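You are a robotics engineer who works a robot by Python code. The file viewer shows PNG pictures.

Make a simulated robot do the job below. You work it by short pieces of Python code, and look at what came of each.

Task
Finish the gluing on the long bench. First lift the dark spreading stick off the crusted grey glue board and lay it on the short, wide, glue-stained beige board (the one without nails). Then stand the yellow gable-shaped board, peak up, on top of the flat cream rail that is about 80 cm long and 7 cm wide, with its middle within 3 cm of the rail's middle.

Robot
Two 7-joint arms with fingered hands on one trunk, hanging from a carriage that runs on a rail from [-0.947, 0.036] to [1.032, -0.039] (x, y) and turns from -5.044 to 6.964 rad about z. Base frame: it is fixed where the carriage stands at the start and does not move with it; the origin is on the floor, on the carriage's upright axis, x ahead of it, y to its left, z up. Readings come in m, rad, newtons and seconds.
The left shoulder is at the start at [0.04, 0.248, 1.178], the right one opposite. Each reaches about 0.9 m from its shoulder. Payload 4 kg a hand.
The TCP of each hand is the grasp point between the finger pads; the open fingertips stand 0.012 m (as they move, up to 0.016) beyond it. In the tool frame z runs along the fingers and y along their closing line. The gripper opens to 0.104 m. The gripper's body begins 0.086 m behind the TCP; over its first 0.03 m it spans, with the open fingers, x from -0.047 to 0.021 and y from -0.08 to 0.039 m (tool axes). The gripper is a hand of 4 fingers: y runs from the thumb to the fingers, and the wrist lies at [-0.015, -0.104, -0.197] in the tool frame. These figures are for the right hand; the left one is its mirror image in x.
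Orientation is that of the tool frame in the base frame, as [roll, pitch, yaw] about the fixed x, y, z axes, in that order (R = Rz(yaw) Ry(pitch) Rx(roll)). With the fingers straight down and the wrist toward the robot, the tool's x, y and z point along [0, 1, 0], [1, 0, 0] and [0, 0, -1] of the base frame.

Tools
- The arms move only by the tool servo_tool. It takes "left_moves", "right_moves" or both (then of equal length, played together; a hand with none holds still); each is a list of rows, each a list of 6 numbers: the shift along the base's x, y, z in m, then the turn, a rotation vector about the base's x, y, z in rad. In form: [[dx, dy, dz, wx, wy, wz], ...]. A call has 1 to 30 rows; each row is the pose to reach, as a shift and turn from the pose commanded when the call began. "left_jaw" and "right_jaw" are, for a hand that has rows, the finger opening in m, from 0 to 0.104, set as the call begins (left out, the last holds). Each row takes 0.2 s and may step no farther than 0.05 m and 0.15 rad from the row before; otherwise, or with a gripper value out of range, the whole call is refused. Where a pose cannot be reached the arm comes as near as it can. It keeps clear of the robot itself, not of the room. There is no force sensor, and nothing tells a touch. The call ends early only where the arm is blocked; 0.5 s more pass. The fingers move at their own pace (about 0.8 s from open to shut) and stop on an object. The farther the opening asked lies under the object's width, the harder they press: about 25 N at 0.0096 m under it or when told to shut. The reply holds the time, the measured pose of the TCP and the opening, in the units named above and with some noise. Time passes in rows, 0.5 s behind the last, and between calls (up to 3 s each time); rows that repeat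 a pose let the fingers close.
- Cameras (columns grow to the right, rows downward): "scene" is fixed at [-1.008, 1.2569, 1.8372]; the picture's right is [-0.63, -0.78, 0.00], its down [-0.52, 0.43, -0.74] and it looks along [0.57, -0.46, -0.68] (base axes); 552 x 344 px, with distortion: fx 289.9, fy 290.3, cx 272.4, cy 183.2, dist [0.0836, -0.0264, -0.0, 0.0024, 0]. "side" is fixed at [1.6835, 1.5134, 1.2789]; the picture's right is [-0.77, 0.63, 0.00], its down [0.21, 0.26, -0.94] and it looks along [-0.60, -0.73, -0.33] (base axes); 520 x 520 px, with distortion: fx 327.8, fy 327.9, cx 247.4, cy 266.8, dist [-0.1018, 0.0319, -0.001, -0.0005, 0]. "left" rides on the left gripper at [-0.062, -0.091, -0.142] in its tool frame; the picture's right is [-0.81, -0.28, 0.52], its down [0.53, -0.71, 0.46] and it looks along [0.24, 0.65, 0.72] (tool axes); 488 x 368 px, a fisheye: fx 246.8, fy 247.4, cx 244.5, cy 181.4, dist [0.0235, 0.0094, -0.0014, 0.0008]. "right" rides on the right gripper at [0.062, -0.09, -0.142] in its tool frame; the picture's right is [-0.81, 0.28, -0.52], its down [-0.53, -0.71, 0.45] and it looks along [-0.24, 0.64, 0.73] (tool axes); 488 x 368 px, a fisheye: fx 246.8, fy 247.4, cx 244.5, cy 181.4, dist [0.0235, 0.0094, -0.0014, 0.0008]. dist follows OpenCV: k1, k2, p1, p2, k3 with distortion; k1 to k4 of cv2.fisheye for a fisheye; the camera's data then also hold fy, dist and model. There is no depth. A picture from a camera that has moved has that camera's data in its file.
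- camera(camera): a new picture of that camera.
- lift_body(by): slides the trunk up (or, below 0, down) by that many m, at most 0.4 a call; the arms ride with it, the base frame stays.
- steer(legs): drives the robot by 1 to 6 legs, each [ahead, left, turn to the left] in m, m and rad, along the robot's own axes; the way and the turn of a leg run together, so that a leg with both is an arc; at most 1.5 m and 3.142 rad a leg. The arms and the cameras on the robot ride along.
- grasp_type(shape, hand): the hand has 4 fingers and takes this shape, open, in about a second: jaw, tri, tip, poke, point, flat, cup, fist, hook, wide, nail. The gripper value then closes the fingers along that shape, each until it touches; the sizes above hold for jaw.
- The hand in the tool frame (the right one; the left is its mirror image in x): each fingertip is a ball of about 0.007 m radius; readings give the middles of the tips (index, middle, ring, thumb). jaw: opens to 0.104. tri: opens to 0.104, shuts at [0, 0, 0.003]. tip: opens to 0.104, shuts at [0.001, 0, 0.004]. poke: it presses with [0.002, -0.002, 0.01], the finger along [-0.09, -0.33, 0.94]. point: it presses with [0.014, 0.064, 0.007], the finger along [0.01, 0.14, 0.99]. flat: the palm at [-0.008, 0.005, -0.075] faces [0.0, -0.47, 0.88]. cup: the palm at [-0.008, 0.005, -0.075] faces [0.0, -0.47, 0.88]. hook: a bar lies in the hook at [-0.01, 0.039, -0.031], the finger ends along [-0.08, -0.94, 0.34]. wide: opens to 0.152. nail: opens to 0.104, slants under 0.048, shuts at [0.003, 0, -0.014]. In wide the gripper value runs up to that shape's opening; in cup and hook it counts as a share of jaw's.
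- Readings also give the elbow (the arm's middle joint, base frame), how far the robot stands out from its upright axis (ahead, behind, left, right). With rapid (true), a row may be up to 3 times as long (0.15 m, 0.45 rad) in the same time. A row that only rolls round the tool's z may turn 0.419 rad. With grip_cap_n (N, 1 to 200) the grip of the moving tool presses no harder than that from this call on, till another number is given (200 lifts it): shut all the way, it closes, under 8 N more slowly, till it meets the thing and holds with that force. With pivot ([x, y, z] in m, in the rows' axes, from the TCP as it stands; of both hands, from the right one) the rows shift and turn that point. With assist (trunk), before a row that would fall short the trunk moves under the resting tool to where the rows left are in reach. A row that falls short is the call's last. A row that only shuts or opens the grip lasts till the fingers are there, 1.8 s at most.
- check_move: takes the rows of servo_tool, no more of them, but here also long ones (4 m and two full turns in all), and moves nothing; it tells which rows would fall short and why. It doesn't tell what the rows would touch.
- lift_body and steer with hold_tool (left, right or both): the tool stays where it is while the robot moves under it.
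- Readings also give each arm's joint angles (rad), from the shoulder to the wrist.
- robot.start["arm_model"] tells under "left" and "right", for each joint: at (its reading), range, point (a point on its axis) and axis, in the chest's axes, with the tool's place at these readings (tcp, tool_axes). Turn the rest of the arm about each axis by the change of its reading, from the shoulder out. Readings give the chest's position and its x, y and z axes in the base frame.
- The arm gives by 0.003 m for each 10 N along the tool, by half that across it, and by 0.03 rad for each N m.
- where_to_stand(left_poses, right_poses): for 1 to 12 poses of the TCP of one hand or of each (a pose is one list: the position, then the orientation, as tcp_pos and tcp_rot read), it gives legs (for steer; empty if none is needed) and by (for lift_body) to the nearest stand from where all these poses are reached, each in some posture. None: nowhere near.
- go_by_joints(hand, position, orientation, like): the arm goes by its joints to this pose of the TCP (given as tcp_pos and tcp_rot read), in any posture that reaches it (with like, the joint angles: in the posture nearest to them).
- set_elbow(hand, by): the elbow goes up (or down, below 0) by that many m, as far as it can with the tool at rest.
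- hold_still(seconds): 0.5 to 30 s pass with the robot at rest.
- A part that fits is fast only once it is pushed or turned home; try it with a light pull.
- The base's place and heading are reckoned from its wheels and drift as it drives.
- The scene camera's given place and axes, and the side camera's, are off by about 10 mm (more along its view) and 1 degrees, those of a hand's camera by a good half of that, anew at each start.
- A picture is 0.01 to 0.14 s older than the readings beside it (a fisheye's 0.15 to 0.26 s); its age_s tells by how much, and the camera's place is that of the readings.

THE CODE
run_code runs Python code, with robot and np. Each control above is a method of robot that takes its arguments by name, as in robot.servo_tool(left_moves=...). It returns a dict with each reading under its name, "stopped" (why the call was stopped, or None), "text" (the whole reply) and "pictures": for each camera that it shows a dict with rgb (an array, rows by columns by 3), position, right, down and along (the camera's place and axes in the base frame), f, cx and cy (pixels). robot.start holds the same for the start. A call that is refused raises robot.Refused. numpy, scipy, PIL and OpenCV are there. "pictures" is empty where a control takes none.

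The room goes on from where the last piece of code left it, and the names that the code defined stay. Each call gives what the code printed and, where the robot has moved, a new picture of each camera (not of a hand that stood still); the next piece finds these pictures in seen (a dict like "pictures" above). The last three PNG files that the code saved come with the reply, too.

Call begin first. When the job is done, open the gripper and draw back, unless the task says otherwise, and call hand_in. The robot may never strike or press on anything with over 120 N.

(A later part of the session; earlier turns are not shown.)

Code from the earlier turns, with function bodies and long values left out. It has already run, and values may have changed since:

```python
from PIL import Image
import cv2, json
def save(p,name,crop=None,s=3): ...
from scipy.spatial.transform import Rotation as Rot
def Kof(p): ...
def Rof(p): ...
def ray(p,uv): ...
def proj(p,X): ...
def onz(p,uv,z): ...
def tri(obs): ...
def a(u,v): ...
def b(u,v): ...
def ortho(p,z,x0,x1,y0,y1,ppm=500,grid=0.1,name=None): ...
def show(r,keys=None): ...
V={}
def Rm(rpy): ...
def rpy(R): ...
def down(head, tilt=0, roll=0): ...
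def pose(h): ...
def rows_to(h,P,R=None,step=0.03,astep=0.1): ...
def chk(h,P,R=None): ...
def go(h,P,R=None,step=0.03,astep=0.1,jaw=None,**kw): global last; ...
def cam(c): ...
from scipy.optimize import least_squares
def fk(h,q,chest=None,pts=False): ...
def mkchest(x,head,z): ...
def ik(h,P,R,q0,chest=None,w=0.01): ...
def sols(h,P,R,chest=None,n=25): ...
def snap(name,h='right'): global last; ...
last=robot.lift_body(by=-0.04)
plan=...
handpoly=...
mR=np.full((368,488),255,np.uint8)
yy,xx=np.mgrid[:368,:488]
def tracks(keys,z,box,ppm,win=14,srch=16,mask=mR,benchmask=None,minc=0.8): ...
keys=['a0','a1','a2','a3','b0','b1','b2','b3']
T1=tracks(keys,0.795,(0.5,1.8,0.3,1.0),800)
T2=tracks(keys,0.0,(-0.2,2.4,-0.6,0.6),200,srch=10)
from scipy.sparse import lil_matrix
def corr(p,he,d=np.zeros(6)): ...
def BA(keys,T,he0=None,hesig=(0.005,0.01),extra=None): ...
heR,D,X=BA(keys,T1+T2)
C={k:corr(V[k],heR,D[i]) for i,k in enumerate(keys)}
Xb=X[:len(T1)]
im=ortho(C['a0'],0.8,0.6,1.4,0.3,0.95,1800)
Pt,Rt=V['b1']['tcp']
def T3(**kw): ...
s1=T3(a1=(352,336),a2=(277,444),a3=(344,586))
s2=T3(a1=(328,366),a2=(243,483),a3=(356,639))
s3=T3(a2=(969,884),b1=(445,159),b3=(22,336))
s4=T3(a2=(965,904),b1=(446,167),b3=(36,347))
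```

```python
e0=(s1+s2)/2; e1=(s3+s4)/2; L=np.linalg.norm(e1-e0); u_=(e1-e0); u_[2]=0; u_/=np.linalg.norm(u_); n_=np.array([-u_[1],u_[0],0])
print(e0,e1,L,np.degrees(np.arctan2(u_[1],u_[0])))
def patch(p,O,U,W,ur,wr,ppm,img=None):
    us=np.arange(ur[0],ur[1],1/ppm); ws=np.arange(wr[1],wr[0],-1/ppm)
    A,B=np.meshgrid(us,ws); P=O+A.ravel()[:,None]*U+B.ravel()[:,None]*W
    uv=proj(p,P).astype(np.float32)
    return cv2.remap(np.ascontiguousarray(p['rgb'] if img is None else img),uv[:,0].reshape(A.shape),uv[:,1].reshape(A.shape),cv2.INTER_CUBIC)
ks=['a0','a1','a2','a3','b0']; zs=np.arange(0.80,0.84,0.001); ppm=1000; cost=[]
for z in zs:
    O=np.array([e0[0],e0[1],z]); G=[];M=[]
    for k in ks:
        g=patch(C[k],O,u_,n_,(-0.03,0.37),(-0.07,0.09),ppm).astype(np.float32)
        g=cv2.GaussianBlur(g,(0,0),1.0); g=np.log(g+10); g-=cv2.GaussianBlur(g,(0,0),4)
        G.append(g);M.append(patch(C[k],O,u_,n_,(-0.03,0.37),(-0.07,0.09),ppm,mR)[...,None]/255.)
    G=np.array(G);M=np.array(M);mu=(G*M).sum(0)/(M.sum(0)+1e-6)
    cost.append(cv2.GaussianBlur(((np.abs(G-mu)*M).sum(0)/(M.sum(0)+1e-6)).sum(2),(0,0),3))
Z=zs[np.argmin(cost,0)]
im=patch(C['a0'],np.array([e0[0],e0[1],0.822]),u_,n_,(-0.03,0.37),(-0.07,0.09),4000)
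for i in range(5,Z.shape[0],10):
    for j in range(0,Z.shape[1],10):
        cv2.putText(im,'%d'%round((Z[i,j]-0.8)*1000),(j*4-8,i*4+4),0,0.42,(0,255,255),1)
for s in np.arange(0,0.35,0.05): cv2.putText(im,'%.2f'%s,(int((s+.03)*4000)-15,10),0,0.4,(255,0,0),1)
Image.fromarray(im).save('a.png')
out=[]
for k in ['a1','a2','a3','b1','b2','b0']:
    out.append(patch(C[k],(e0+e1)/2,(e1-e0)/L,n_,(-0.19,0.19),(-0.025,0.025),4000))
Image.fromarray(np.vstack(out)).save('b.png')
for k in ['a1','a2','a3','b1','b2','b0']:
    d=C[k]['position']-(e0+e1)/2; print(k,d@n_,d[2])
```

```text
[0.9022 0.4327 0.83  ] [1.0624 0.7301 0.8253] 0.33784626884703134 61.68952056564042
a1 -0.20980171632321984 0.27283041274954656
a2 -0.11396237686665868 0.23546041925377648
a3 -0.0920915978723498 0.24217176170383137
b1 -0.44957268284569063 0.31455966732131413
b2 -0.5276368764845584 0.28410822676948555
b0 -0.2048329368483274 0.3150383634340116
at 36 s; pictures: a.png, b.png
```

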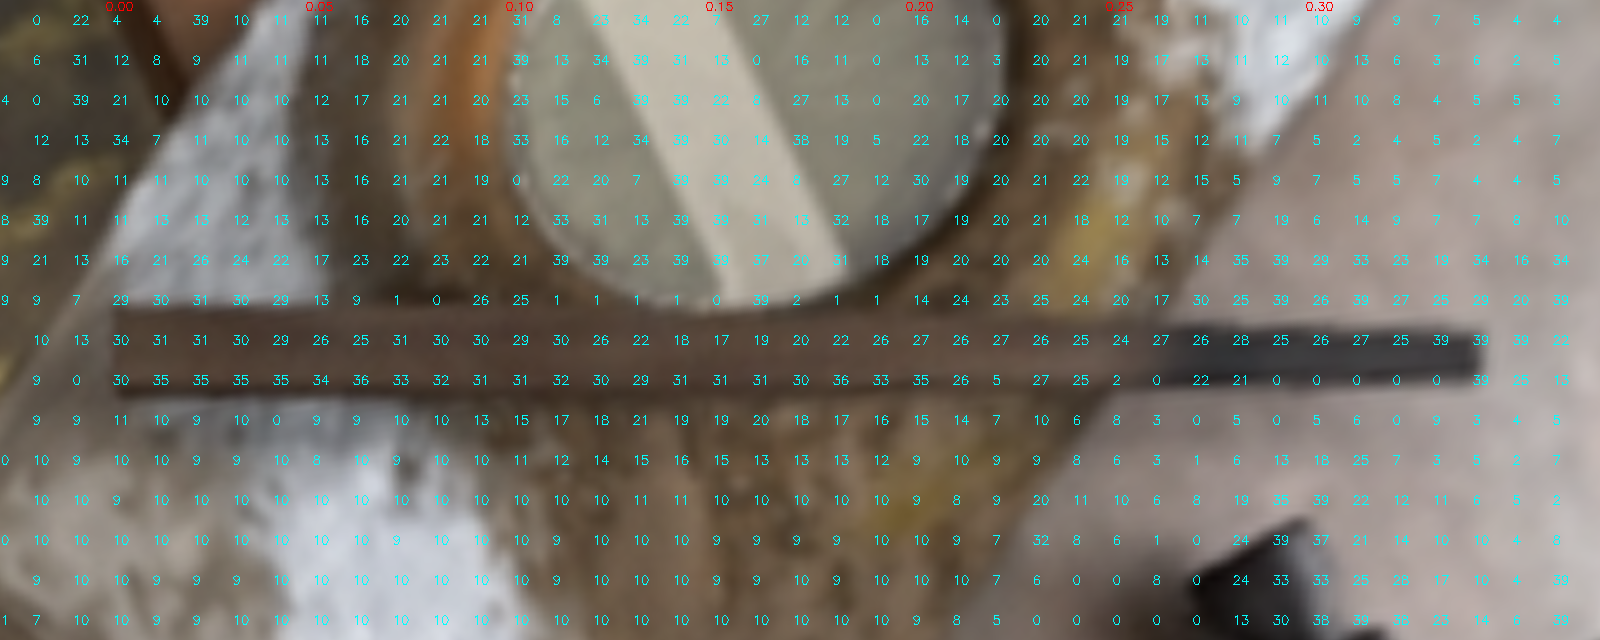

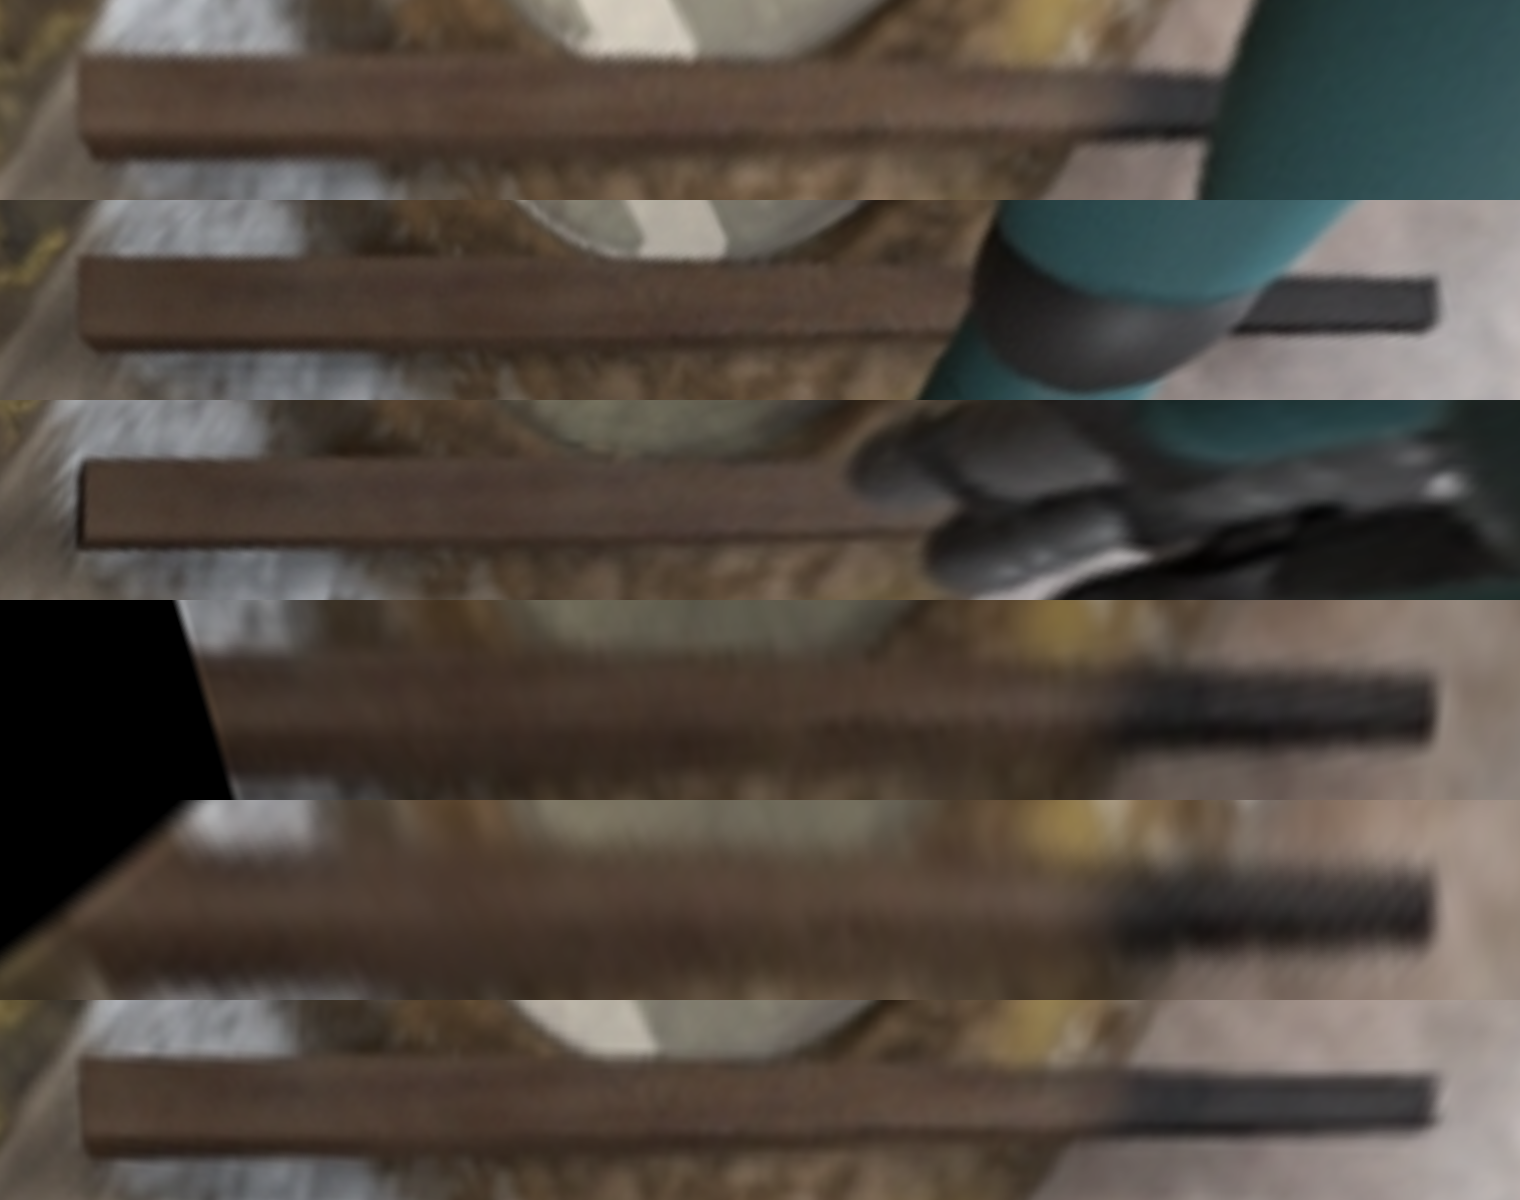

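```python
Rg=down(151.7)
G=e0+u_*0.055; print(G)
go('right',[1.10,0.48,1.0],down(125))
go('right',[G[0],G[1],0.92],Rg)
print(last['right_joint angles'],last['right_elbow'])
def jaw(h,w,n=3,**kw):
    global last
    last=robot.servo_tool(**{h+'_moves':[[0]*6]*n,h+'_jaw':w},**kw)
    print(w,'->',last[h+'_width'],last[h+'_fingertips'],last['stopped']); return last
for shape in ['jaw','tri']:
    last=robot.grasp_type(shape=shape,hand='right'); print(shape)
    for w in [0.06,0.04,0.03,0.018,0.008]:
        jaw('right',w)
    snap('f_'+shape)
jaw('right',0.04); snap('c0')
save(V['f_jaw'],'a.png',s=3);save(V['f_tri'],'b.png',s=3);save(V['c0'],'c.png',s=3)
```

```text
[0.9283 0.4811 0.83  ]
right at [1.098  0.4804 0.9963] err [-0.002   0.0004 -0.0037] rot err [-0.0018 -0.0037 -0.0023] w 0.1037
right at [0.9325 0.4804 0.9263] err [ 0.0042 -0.0007  0.0063] rot err [ 0.001  -0.0024 -0.0033] w 0.1037
[0.969, 0.281, -1.148, 1.595, 0.983, -1.138, 0.005] [1.3237, 0.2576, 1.0668]
jaw
0.06 -> 0.0601 [[0.0063, 0.0363, 0.0042], [-0.0113, 0.0379, 0.0049], [-0.0269, 0.0386, -0.0003], [0.0003, -0.0378, 0.0027]] None
0.04 -> 0.0402 [[0.0058, 0.0265, 0.0043], [-0.0114, 0.0276, 0.0038], [-0.0271, 0.0285, 0.0003], [-0.0007, -0.0279, 0.0023]] None
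0.03 -> 0.0294 [[0.0058, 0.0216, 0.004], [-0.0108, 0.0221, 0.0034], [-0.0271, 0.0236, -0.0003], [0.0001, -0.0224, 0.0025]] None
0.018 -> 0.0175 [[0.0064, 0.0153, 0.0043], [-0.0112, 0.0156, 0.0036], [-0.0266, 0.0172, -0.0007], [0.0, -0.0159, 0.003]] None
0.008 -> 0.0076 [[0.0059, 0.0108, 0.0041], [-0.011, 0.0105, 0.0038], [-0.0273, 0.0118, -0.0002], [0.0002, -0.0109, 0.0034]] None
tri
0.06 -> 0.0595 [[0.0092, 0.0369, 0.0039], [-0.0085, 0.0367, 0.004], [-0.025, -0.0066, -0.055], [0.0, -0.0377, 0.0032]] None
0.04 -> 0.0403 [[0.009, 0.0282, 0.0036], [-0.0088, 0.0274, 0.0034], [-0.025, -0.0066, -0.055], [0.0014, -0.0281, 0.003]] None
0.03 -> 0.0299 [[0.0092, 0.0219, 0.0041], [-0.0089, 0.0217, 0.004], [-0.025, -0.0066, -0.055], [0.0009, -0.0239, 0.0029]] None
0.018 -> 0.0171 [[0.009, 0.0152, 0.0041], [-0.0095, 0.0175, 0.0038], [-0.025, -0.0066, -0.055], [0.0009, -0.0173, 0.0027]] None
0.008 -> 0.0076 [[0.0088, 0.0115, 0.0046], [-0.009, 0.0111, 0.0045], [-0.025, -0.0066, -0.055], [0.0002, -0.0112, 0.0033]] None
0.04 -> 0.0392 [[0.0094, 0.0281, 0.0047], [-0.0089, 0.0267, 0.0042], [-0.025, -0.0066, -0.055], [0.0005, -0.0276, 0.003]] None
at 59 s; pictures: scene, right, side, a.png, b.png, c.png
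```

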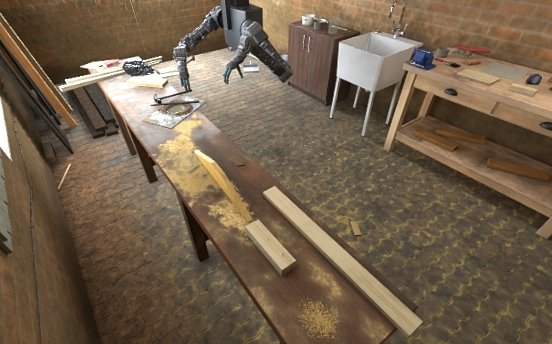

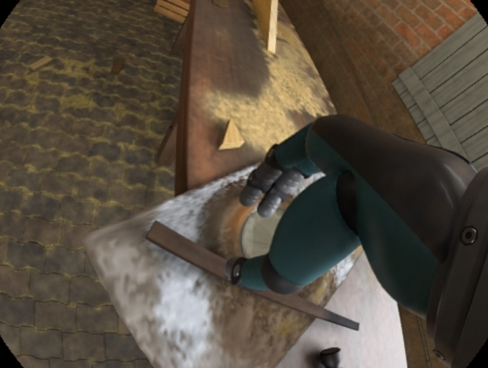

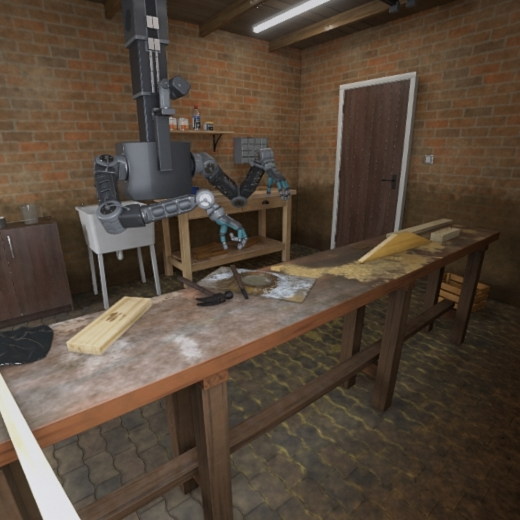

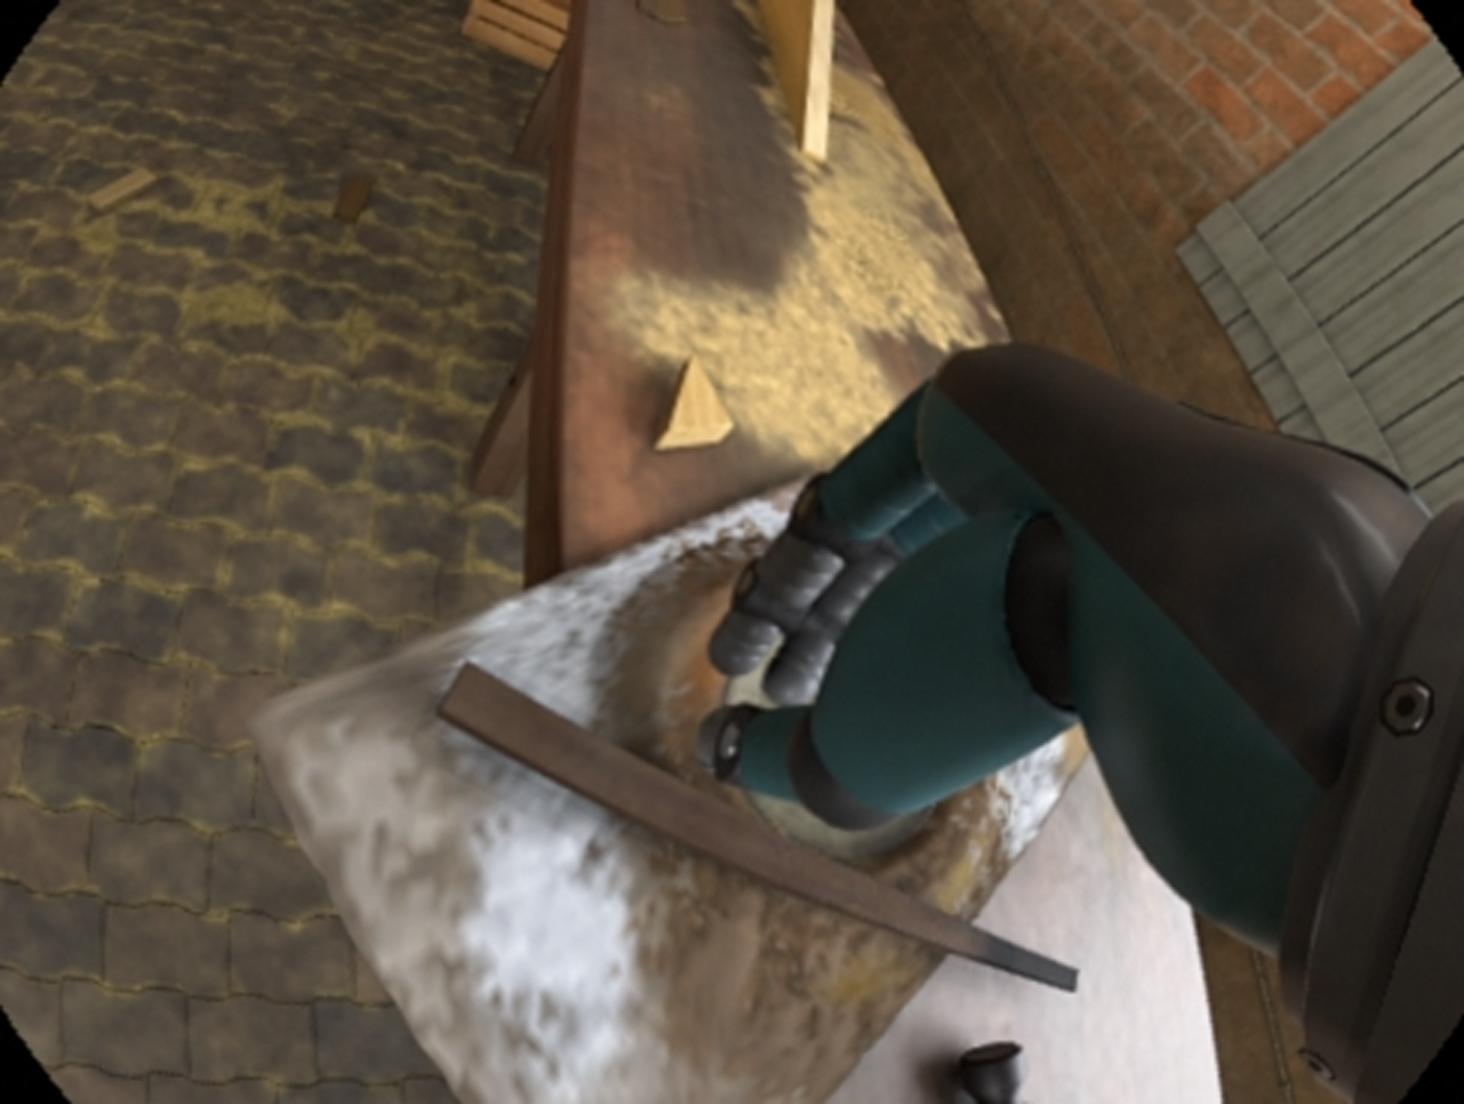

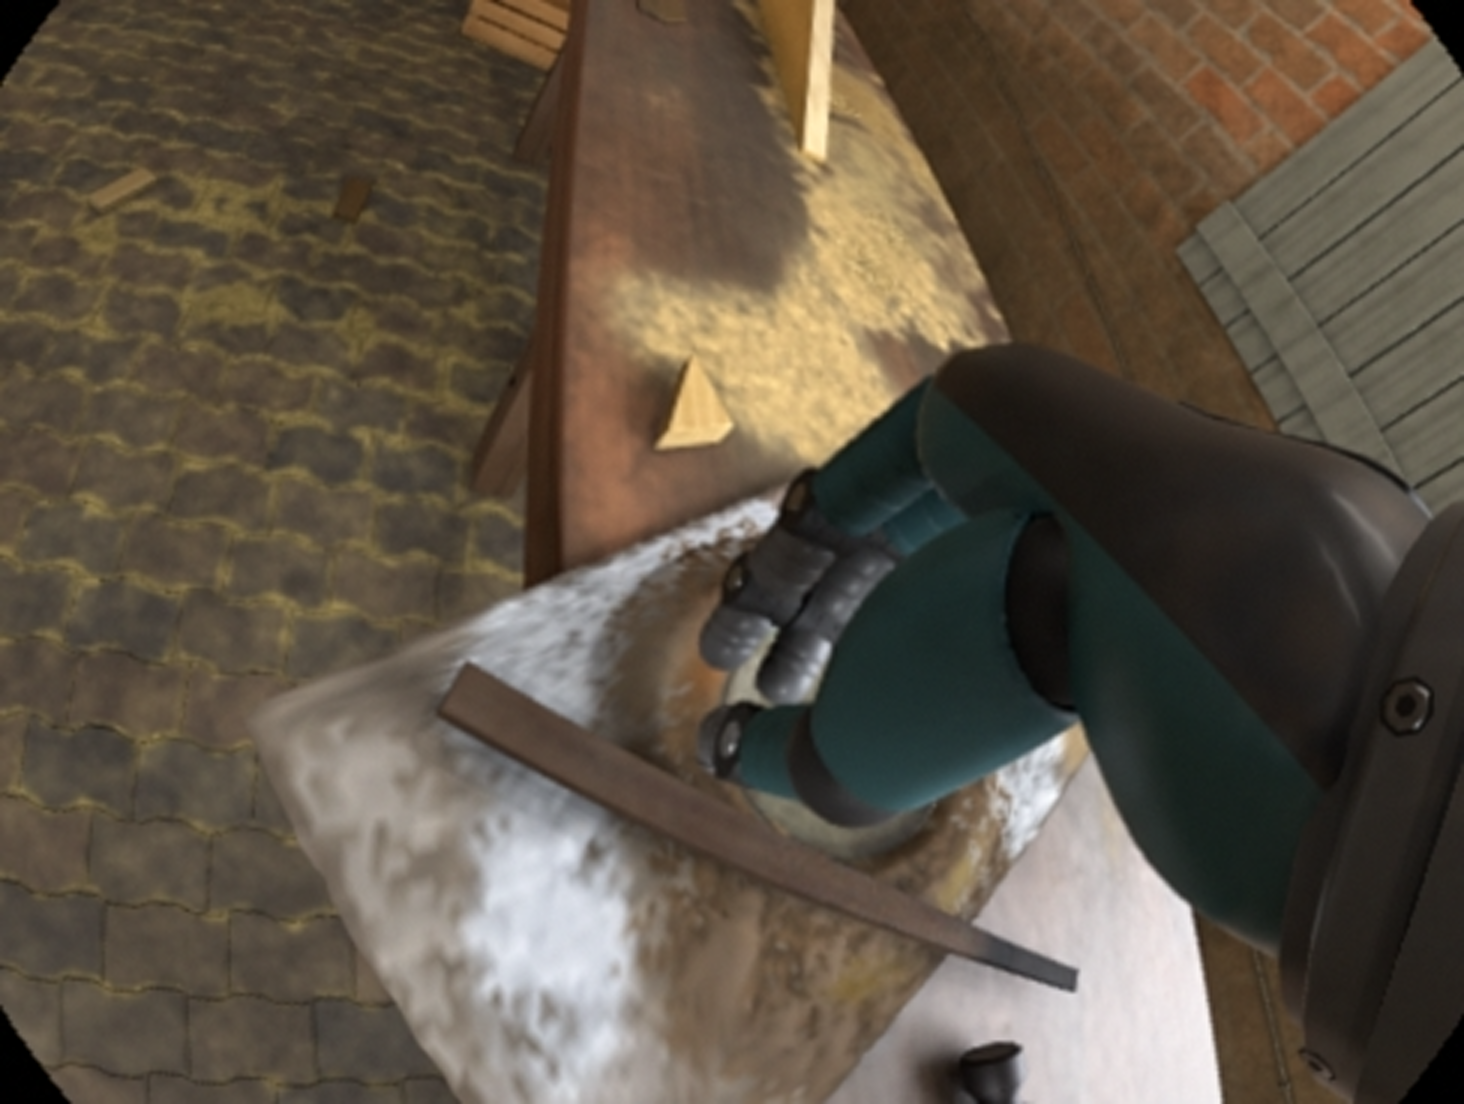

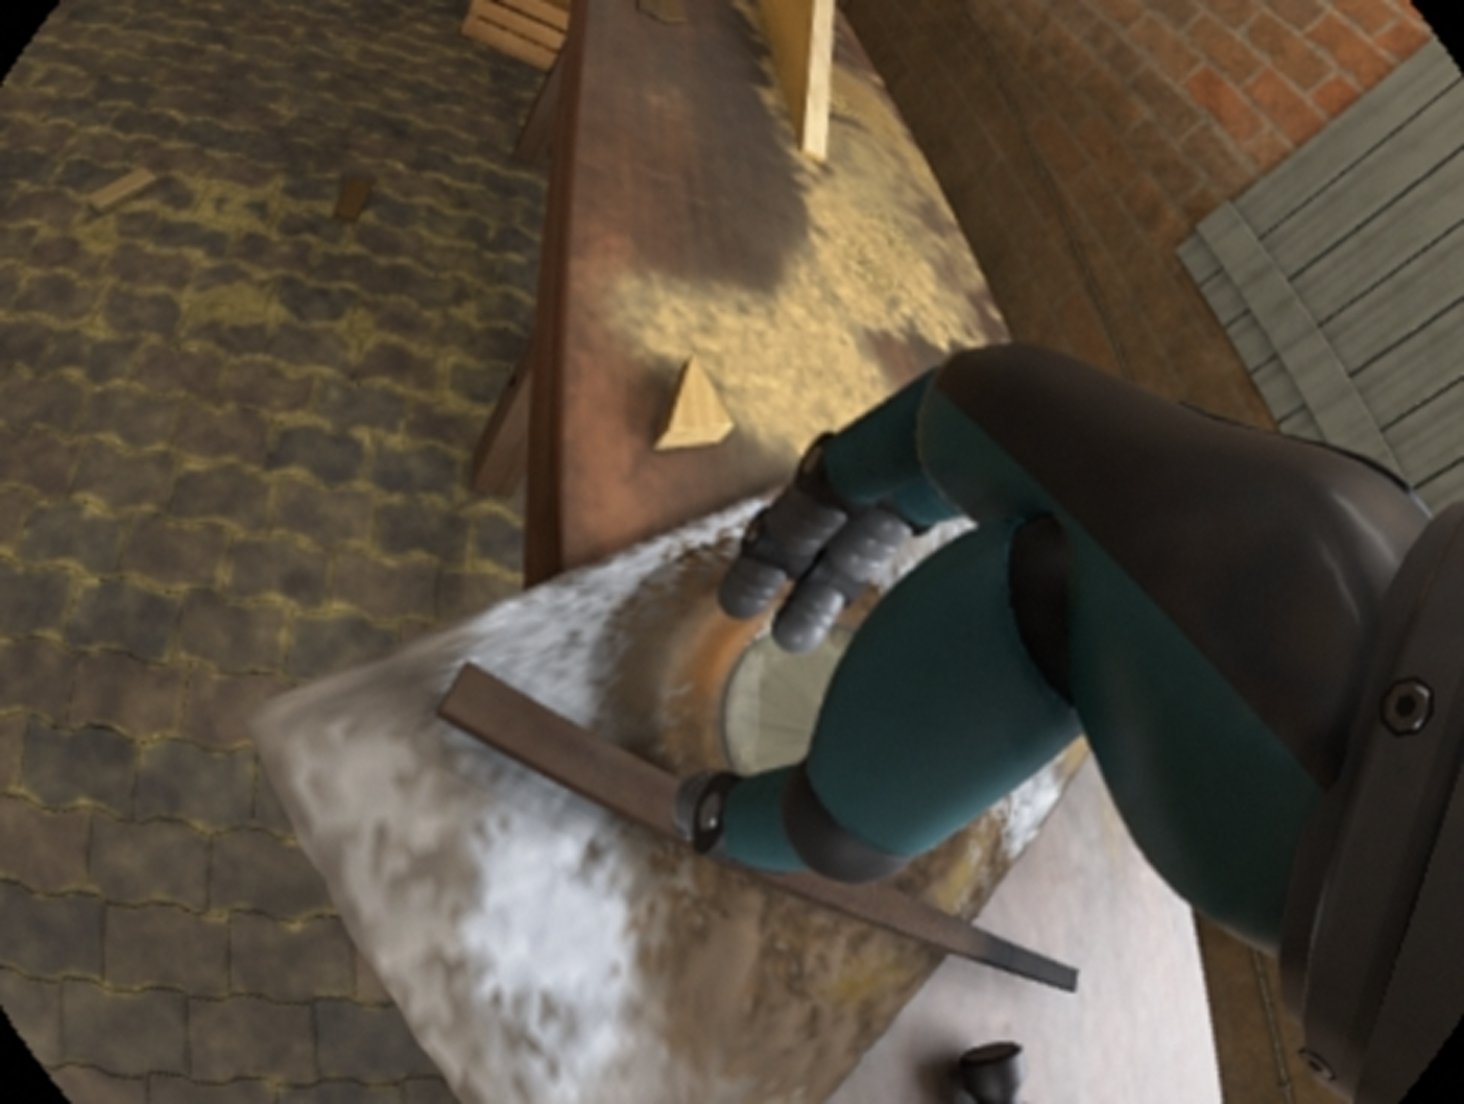

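```python
plan={'t1':([1.03,0.52,0.93],down(140,tilt=25)),'t2':([0.95,0.55,0.93],down(140,tilt=-20)),'t3':([0.99,0.50,0.93],down(140,roll=25)),'t4':([0.99,0.50,0.93],down(140,roll=-20))}
for k,(P,R) in plan.items():
    t=chk('right',P,R); print(k,t.split('\n')[0], R[:,2])
    if not t.startswith('every'): continue
    go('right',P,R); snap(k); print(last['right_joint angles'],last['right_elbow'])
go('right',[G[0],G[1],0.92],Rg); snap('c1')
```

```text
t1 every row is in reach [-0.3237  0.2717 -0.9063]
right at [1.0281 0.5202 0.9269] err [-0.0019  0.0002 -0.0031] rot err [0.0094 0.0003 0.0079] w 0.0392
[0.696, 0.632, -0.981, 1.805, 0.918, -0.609, -0.014] [1.4283, 0.173, 1.0352]
t2 every row is in reach [ 0.262  -0.2198 -0.9397]
right at [0.949  0.5524 0.9318] err [-0.001   0.0024  0.0018] rot err [-0.0019  0.0009 -0.0051] w 0.0392
[1.183, -0.002, -1.157, 1.028, 1.028, -1.398, 0.002] [1.2345, 0.297, 1.1269]
t3 every row is in reach [-0.2717 -0.3237 -0.9063]
right at [0.9899 0.4986 0.9297] err [-0.0001 -0.0014 -0.0003] rot err [ 0.0004  0.0015 -0.0057] w 0.0392
[0.853, 0.356, -0.904, 1.463, 1.309, -1.178, -0.016] [1.3524, 0.2321, 1.0439]
t4 every row is in reach [ 0.2198  0.262  -0.9397]
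right at [0.9923 0.5    0.9289] err [ 0.0023  0.     -0.0011] rot err [0.0042 0.0021 0.0065] w 0.0392
[0.939, 0.374, -1.201, 1.801, 0.518, -1.253, 0.237] [1.3545, 0.2452, 1.0592]
right at [0.9264 0.4814 0.9204] err [-0.0019  0.0003  0.0004] rot err [-0.0003 -0.0005  0.0017] w 0.0392
at 70 s; pictures: scene, right, side
```

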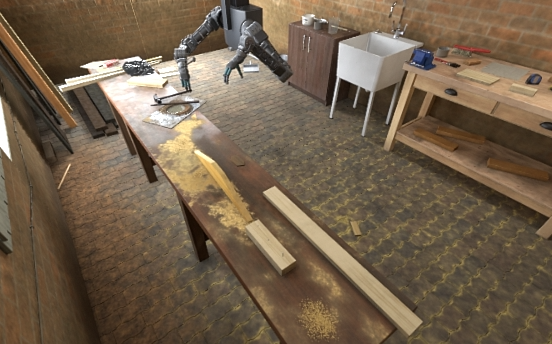

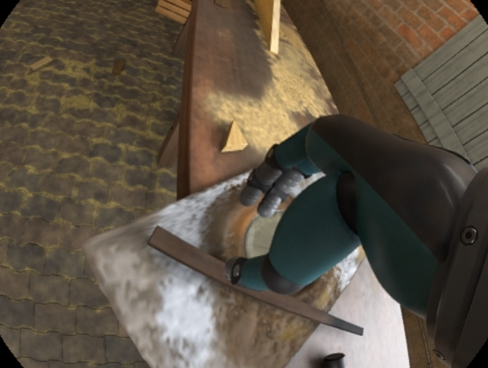

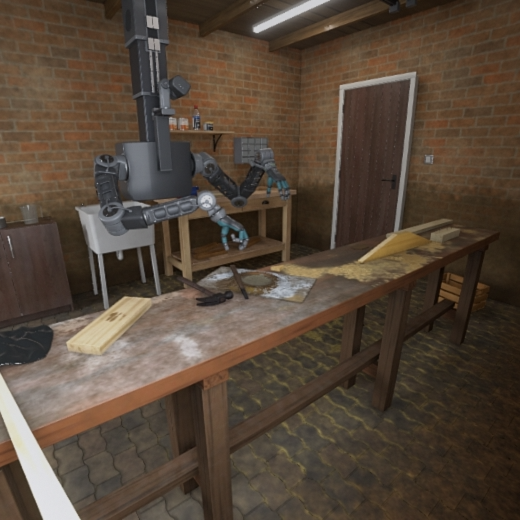

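```python
mR2=mR.copy(); cv2.fillPoly(mR2,[(np.array([(830,410),(700,570),(660,790),(680,860),(860,900),(950,500)])/3).astype(np.int32)],0)
keys=['a0','a1','a2','a3','b0','b1','b2','b3','c0','c1','t1','t2','t3','t4']
T1=tracks(keys,0.81,(0.5,1.8,0.3,1.0),800,mask=mR2,minc=0.85); print(len(T1))
heR,D,X=BA(keys,T1); print(heR); print(D[:,:3].std(0),D[:,3:].std(0))
C={k:corr(V[k],heR,D[i]) for i,k in enumerate(keys)}
Pt,Rt=V['c0']['tcp']
tips=np.array([[0.009,0.0275,0.004],[-0.009,0.0272,0.004],[0.0005,-0.0278,0.003],[0.009,0.0113,0.004],[-0.009,0.0111,0.004],[0.0003,-0.0112,0.003],[0.006,0.058,0.0035],[-0.011,0.0588,0.004],[-0.0276,0.0595,0]])
print((proj(corr(V['c0'],heR),Pt+tips@Rt.T)+.5)*3)
def T3(**kw): 
    X,e=tri([(C[k],a(*uv)) for k,uv in kw.items()]); print(X,np.array(e).ravel()); return X
s1=T3(a1=(352,336),a2=(277,444),a3=(344,586),c0=(468,662))
s2=T3(a1=(328,366),a2=(243,483),a3=(356,639),c0=(438,708))
s3=T3(a2=(969,884),b1=(445,159),b3=(22,336),c0=(1078,968))
s4=T3(a2=(965,904),b1=(446,167),b3=(36,347),c0=(1076,987))
B1=T3(b1=(435,584),b2=(421,438),b3=(510,780),a3=(1130,1016));B2=T3(b1=(399,803),b2=(274,590))
m=(X[:,0]>0.97)&(X[:,0]<1.06)&(X[:,1]<0.5)&(X[:,1]>0.44);print('glue board',np.median(X[m,2]))
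m=(X[:,0]>1.17)&(X[:,0]<1.3)&(X[:,1]<0.56)&(X[:,1]>0.48);print('bench',np.median(X[m,2]))
im=cv2.resize(V['c0']['rgb'],None,fx=6,fy=6,interpolation=cv2.INTER_CUBIC)
for uv in (proj(corr(V['c0'],heR),Pt+tips[:3]@Rt.T)+.5)*6: cv2.circle(im,tuple(int(x) for x in uv),int(6*246.8*0.007/0.19),(255,0,0),1)
Image.fromarray(im[900:1800,1200:2000]).save('a.png')
```

```text
423
med res px 0.5204290013213593 -> 0.11045843540700413
[-0.0017 -0.0021  0.0056 -0.0089 -0.0002  0.0002]
[0.0006 0.0003 0.0004] [0.001  0.0013 0.0012]
[[741.4089 590.7531]
 [796.7569 626.8902]
 [706.5162 801.7408]
 [723.3019 641.6119]
 [782.0927 677.7273]
 [728.6642 737.2194]
 [780.1751 513.0197]
 [826.5198 543.8649]
 [878.7222 566.0548]]
[0.8944 0.4375 0.8271] [ 0.2 -0.2 -0.1  0.3 -0.1 -0.2 -0.2  0.2]
[0.91   0.4286 0.8227] [ 0.1 -0.6  0.1  0.7 -0.7  0.2  0.5  0.5]
[1.0582 0.7333 0.821 ] [-0.  -0.  -0.   0.2 -0.3 -0.5 -0.2  0.3]
[1.0674 0.7282 0.8208] [ 0.   0.3  0.   0.5 -0.9 -0.9 -0.3  0.3]
[1.3204 0.5325 0.8282] [-0.6  0.  -0.4  0.1  0.1 -1.1  0.1  0.2]
[1.3846 0.4573 0.829 ] [ 0.3 -0.6 -0.7  0.4]
glue board 0.8051377351469983
bench 0.8001394741934181
at 70 s; pictures: a.png
```

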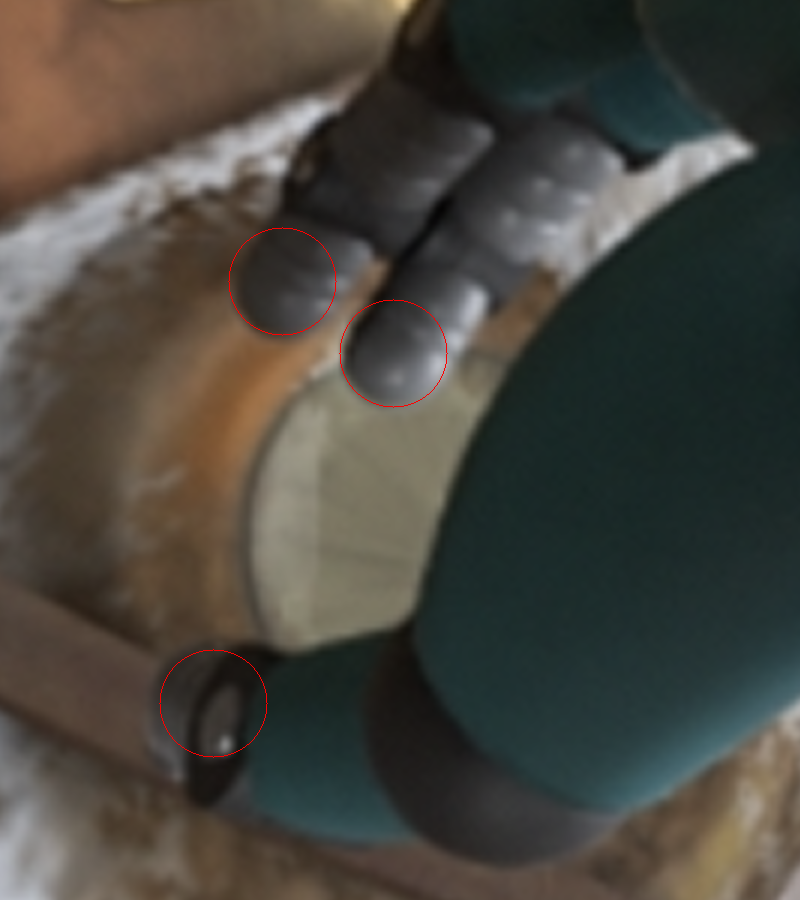

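```python
e0=(s1+s2)/2; e1=(s3+s4)/2
G=e0+u_*0.058; G[2]=0.8245
def CR(p): return corr(p,heR)
def avgpose(h,n=3):
    global last
    Ps=[];Rs=[]
    for i in range(n):
        last=robot.hold_still(seconds=0.5); p,R=pose(h); Ps.append(p);Rs.append(R)
    return np.mean(Ps,0),Rot.from_matrix(np.array(Rs)).mean().as_matrix()
def fine(h,P,R,tol=0.0008,it=2):
    global last
    for i in range(it):
        p,r=avgpose(h); d=np.array(P)-p; w=Rot.from_matrix(R@r.T).as_rotvec()
        print('fine err',d,w)
        if np.linalg.norm(d)<tol and np.linalg.norm(w)<0.006: return
        last=robot.servo_tool(**{h+'_moves':[list(np.r_[d,w])]*2})
jaw('right',0.036)
go('right',G+[0,0,0.025],Rg,step=0.015); fine('right',G+[0,0,0.025],Rg)
p=CR(snap('g0')); 
Image.fromarray(patch(p,e0,(e1-e0)/np.linalg.norm(e1-e0),n_,(-0.03,0.37),(-0.05,0.05),4000)).save('a.png')
print(onz(p,proj(p,s1),s1[2]), pose('right')[0])
im=cv2.resize(p['rgb'],None,fx=4,fy=4,interpolation=cv2.INTER_CUBIC)
for uv in (proj(p,[s1,s2,s3,s4,G])+.5)*4: cv2.circle(im,tuple(int(x) for x in uv),3,(255,0,0),1)
Image.fromarray(im[600:,400:1700]).save('b.png')
```

```text
0.036 -> 0.0367 [[0.0086, 0.0249, 0.0035], [-0.0089, 0.0255, 0.0037], [-0.0257, -0.0071, -0.056], [-0.0005, -0.0244, 0.0036]] None
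right at [0.93   0.4826 0.8499] err [ 0.0003 -0.0015  0.0004] rot err [-0.0003 -0.0005 -0.0003] w 0.0369
fine err [-0.0003  0.0014 -0.0004] [0.0003 0.0005 0.0003]
fine err [-0.0004  0.0001  0.0017] [0.0003 0.0005 0.0003]
[0.8944 0.4375 0.8271] [0.9287 0.4859 0.8508]
at 77 s; pictures: scene, right, side, a.png, b.png
```

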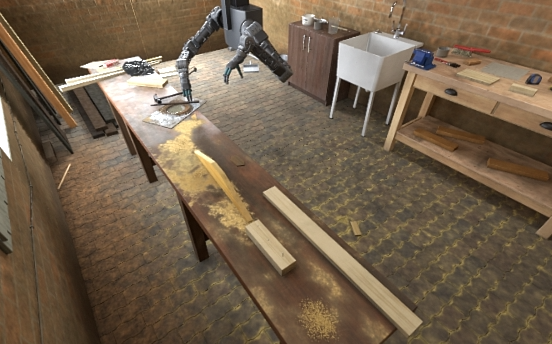

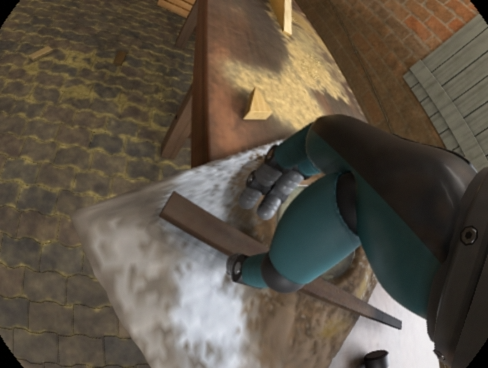

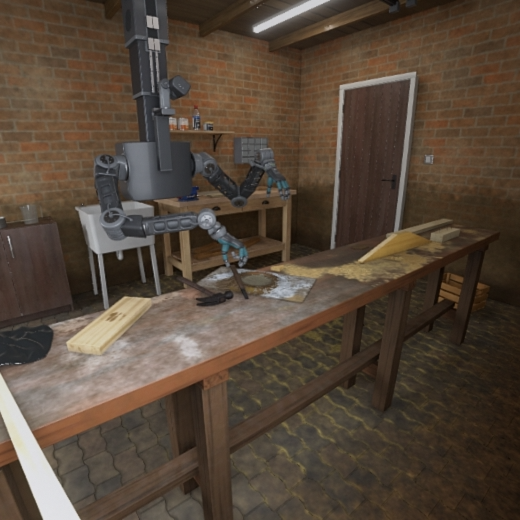

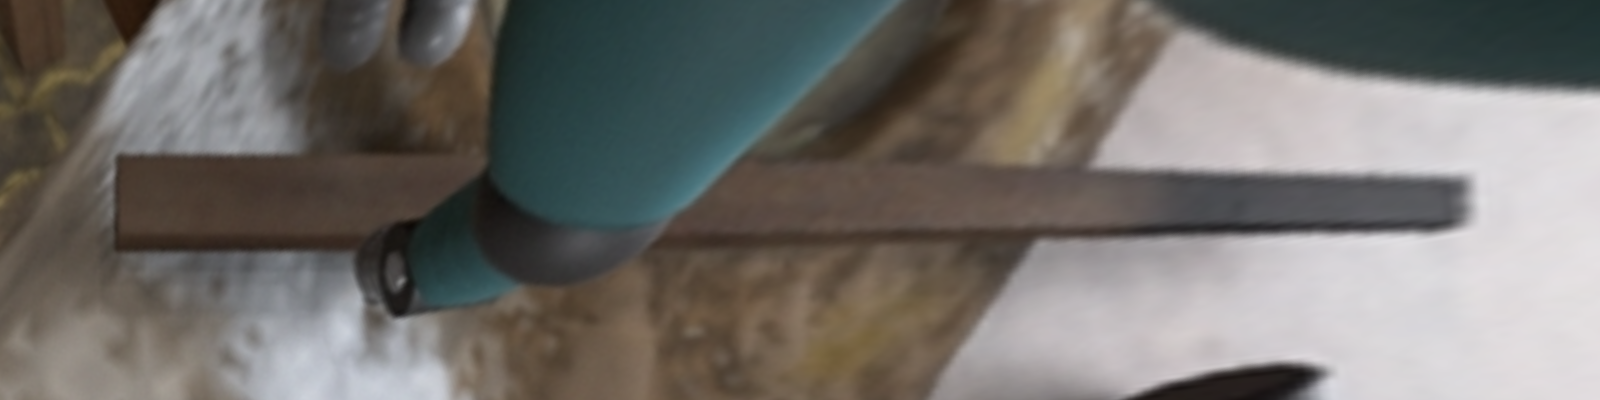

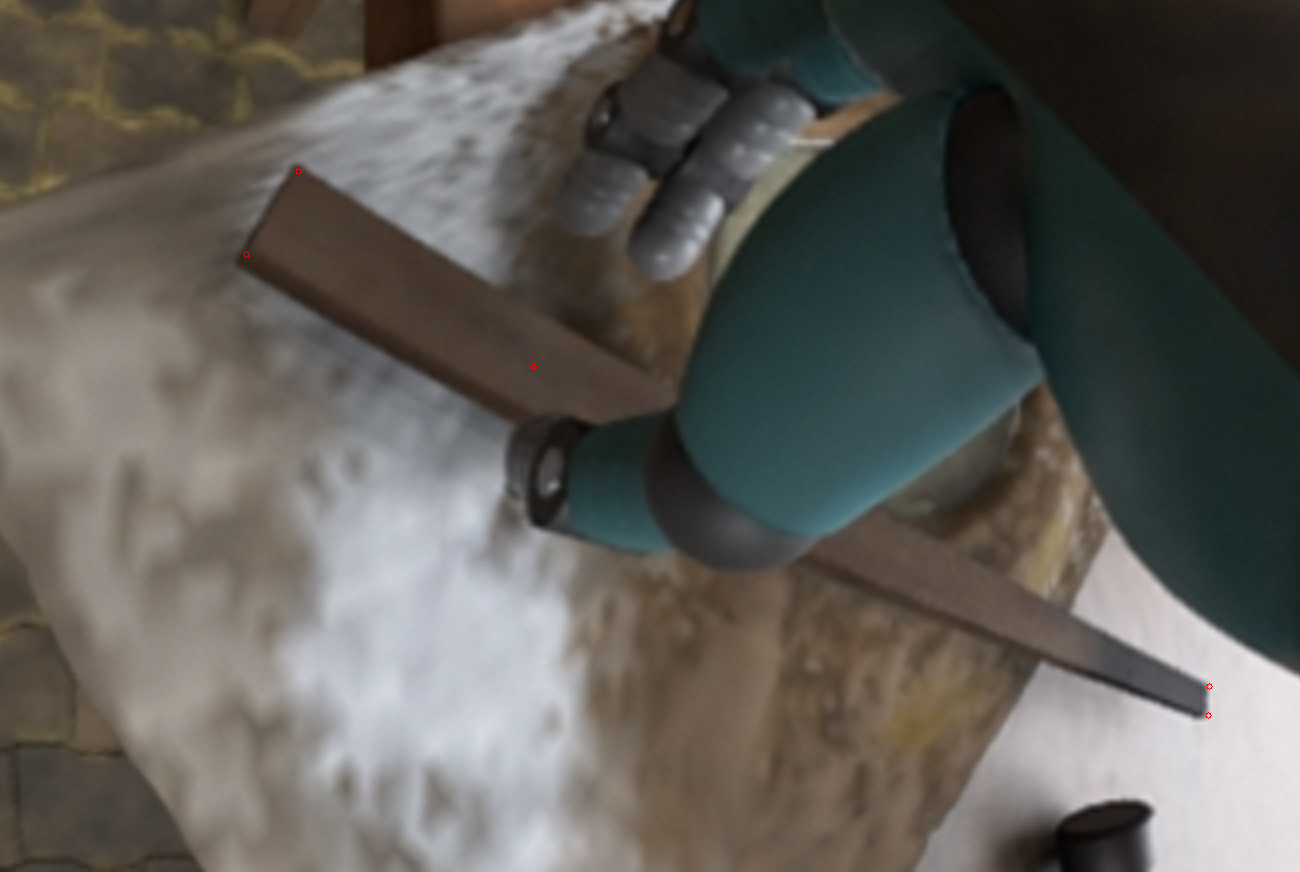

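```python
def rel(h,d,w=(0,0,0),n=1,hold=0,**kw):
    global last
    rows=[list(np.r_[d,w]*(i+1)/n) for i in range(n)]+[list(np.r_[d,w].astype(float))]*hold
    last=robot.servo_tool(**{h+'_moves':rows},**kw)
    print(h,last[h+'_tcp_pos'],last[h+'_tcp_rot'],last[h+'_width'],last['stopped']); return last
p,R=avgpose('right',4); print(p-G)
rel('right',G-p,n=5)
print(avgpose('right',3)[0]-G)
snap('g1')
jaw('right',0.0,n=6,grip_cap_n=18)
snap('g2'); print(pose('right')[0])
save(V['g1'],'a.png',crop=(100,140,430,368),s=4);save(V['g2'],'b.png',crop=(100,140,430,368),s=4)
```

```text
[-0.001   0.0018  0.0262]
right [0.9301, 0.4844, 0.8237] [3.138, 0.001, -2.061] 0.0372 None
[ 0.0007  0.0003 -0.0006]
0.0 -> 0.0151 [[0.0084, 0.0126, 0.004], [-0.0068, 0.0132, 0.0037], [-0.0251, -0.0059, -0.0633], [0.0008, -0.0173, 0.002]] None
[0.9313 0.4846 0.8233]
at 85 s; pictures: scene, right, side, a.png, b.png
```

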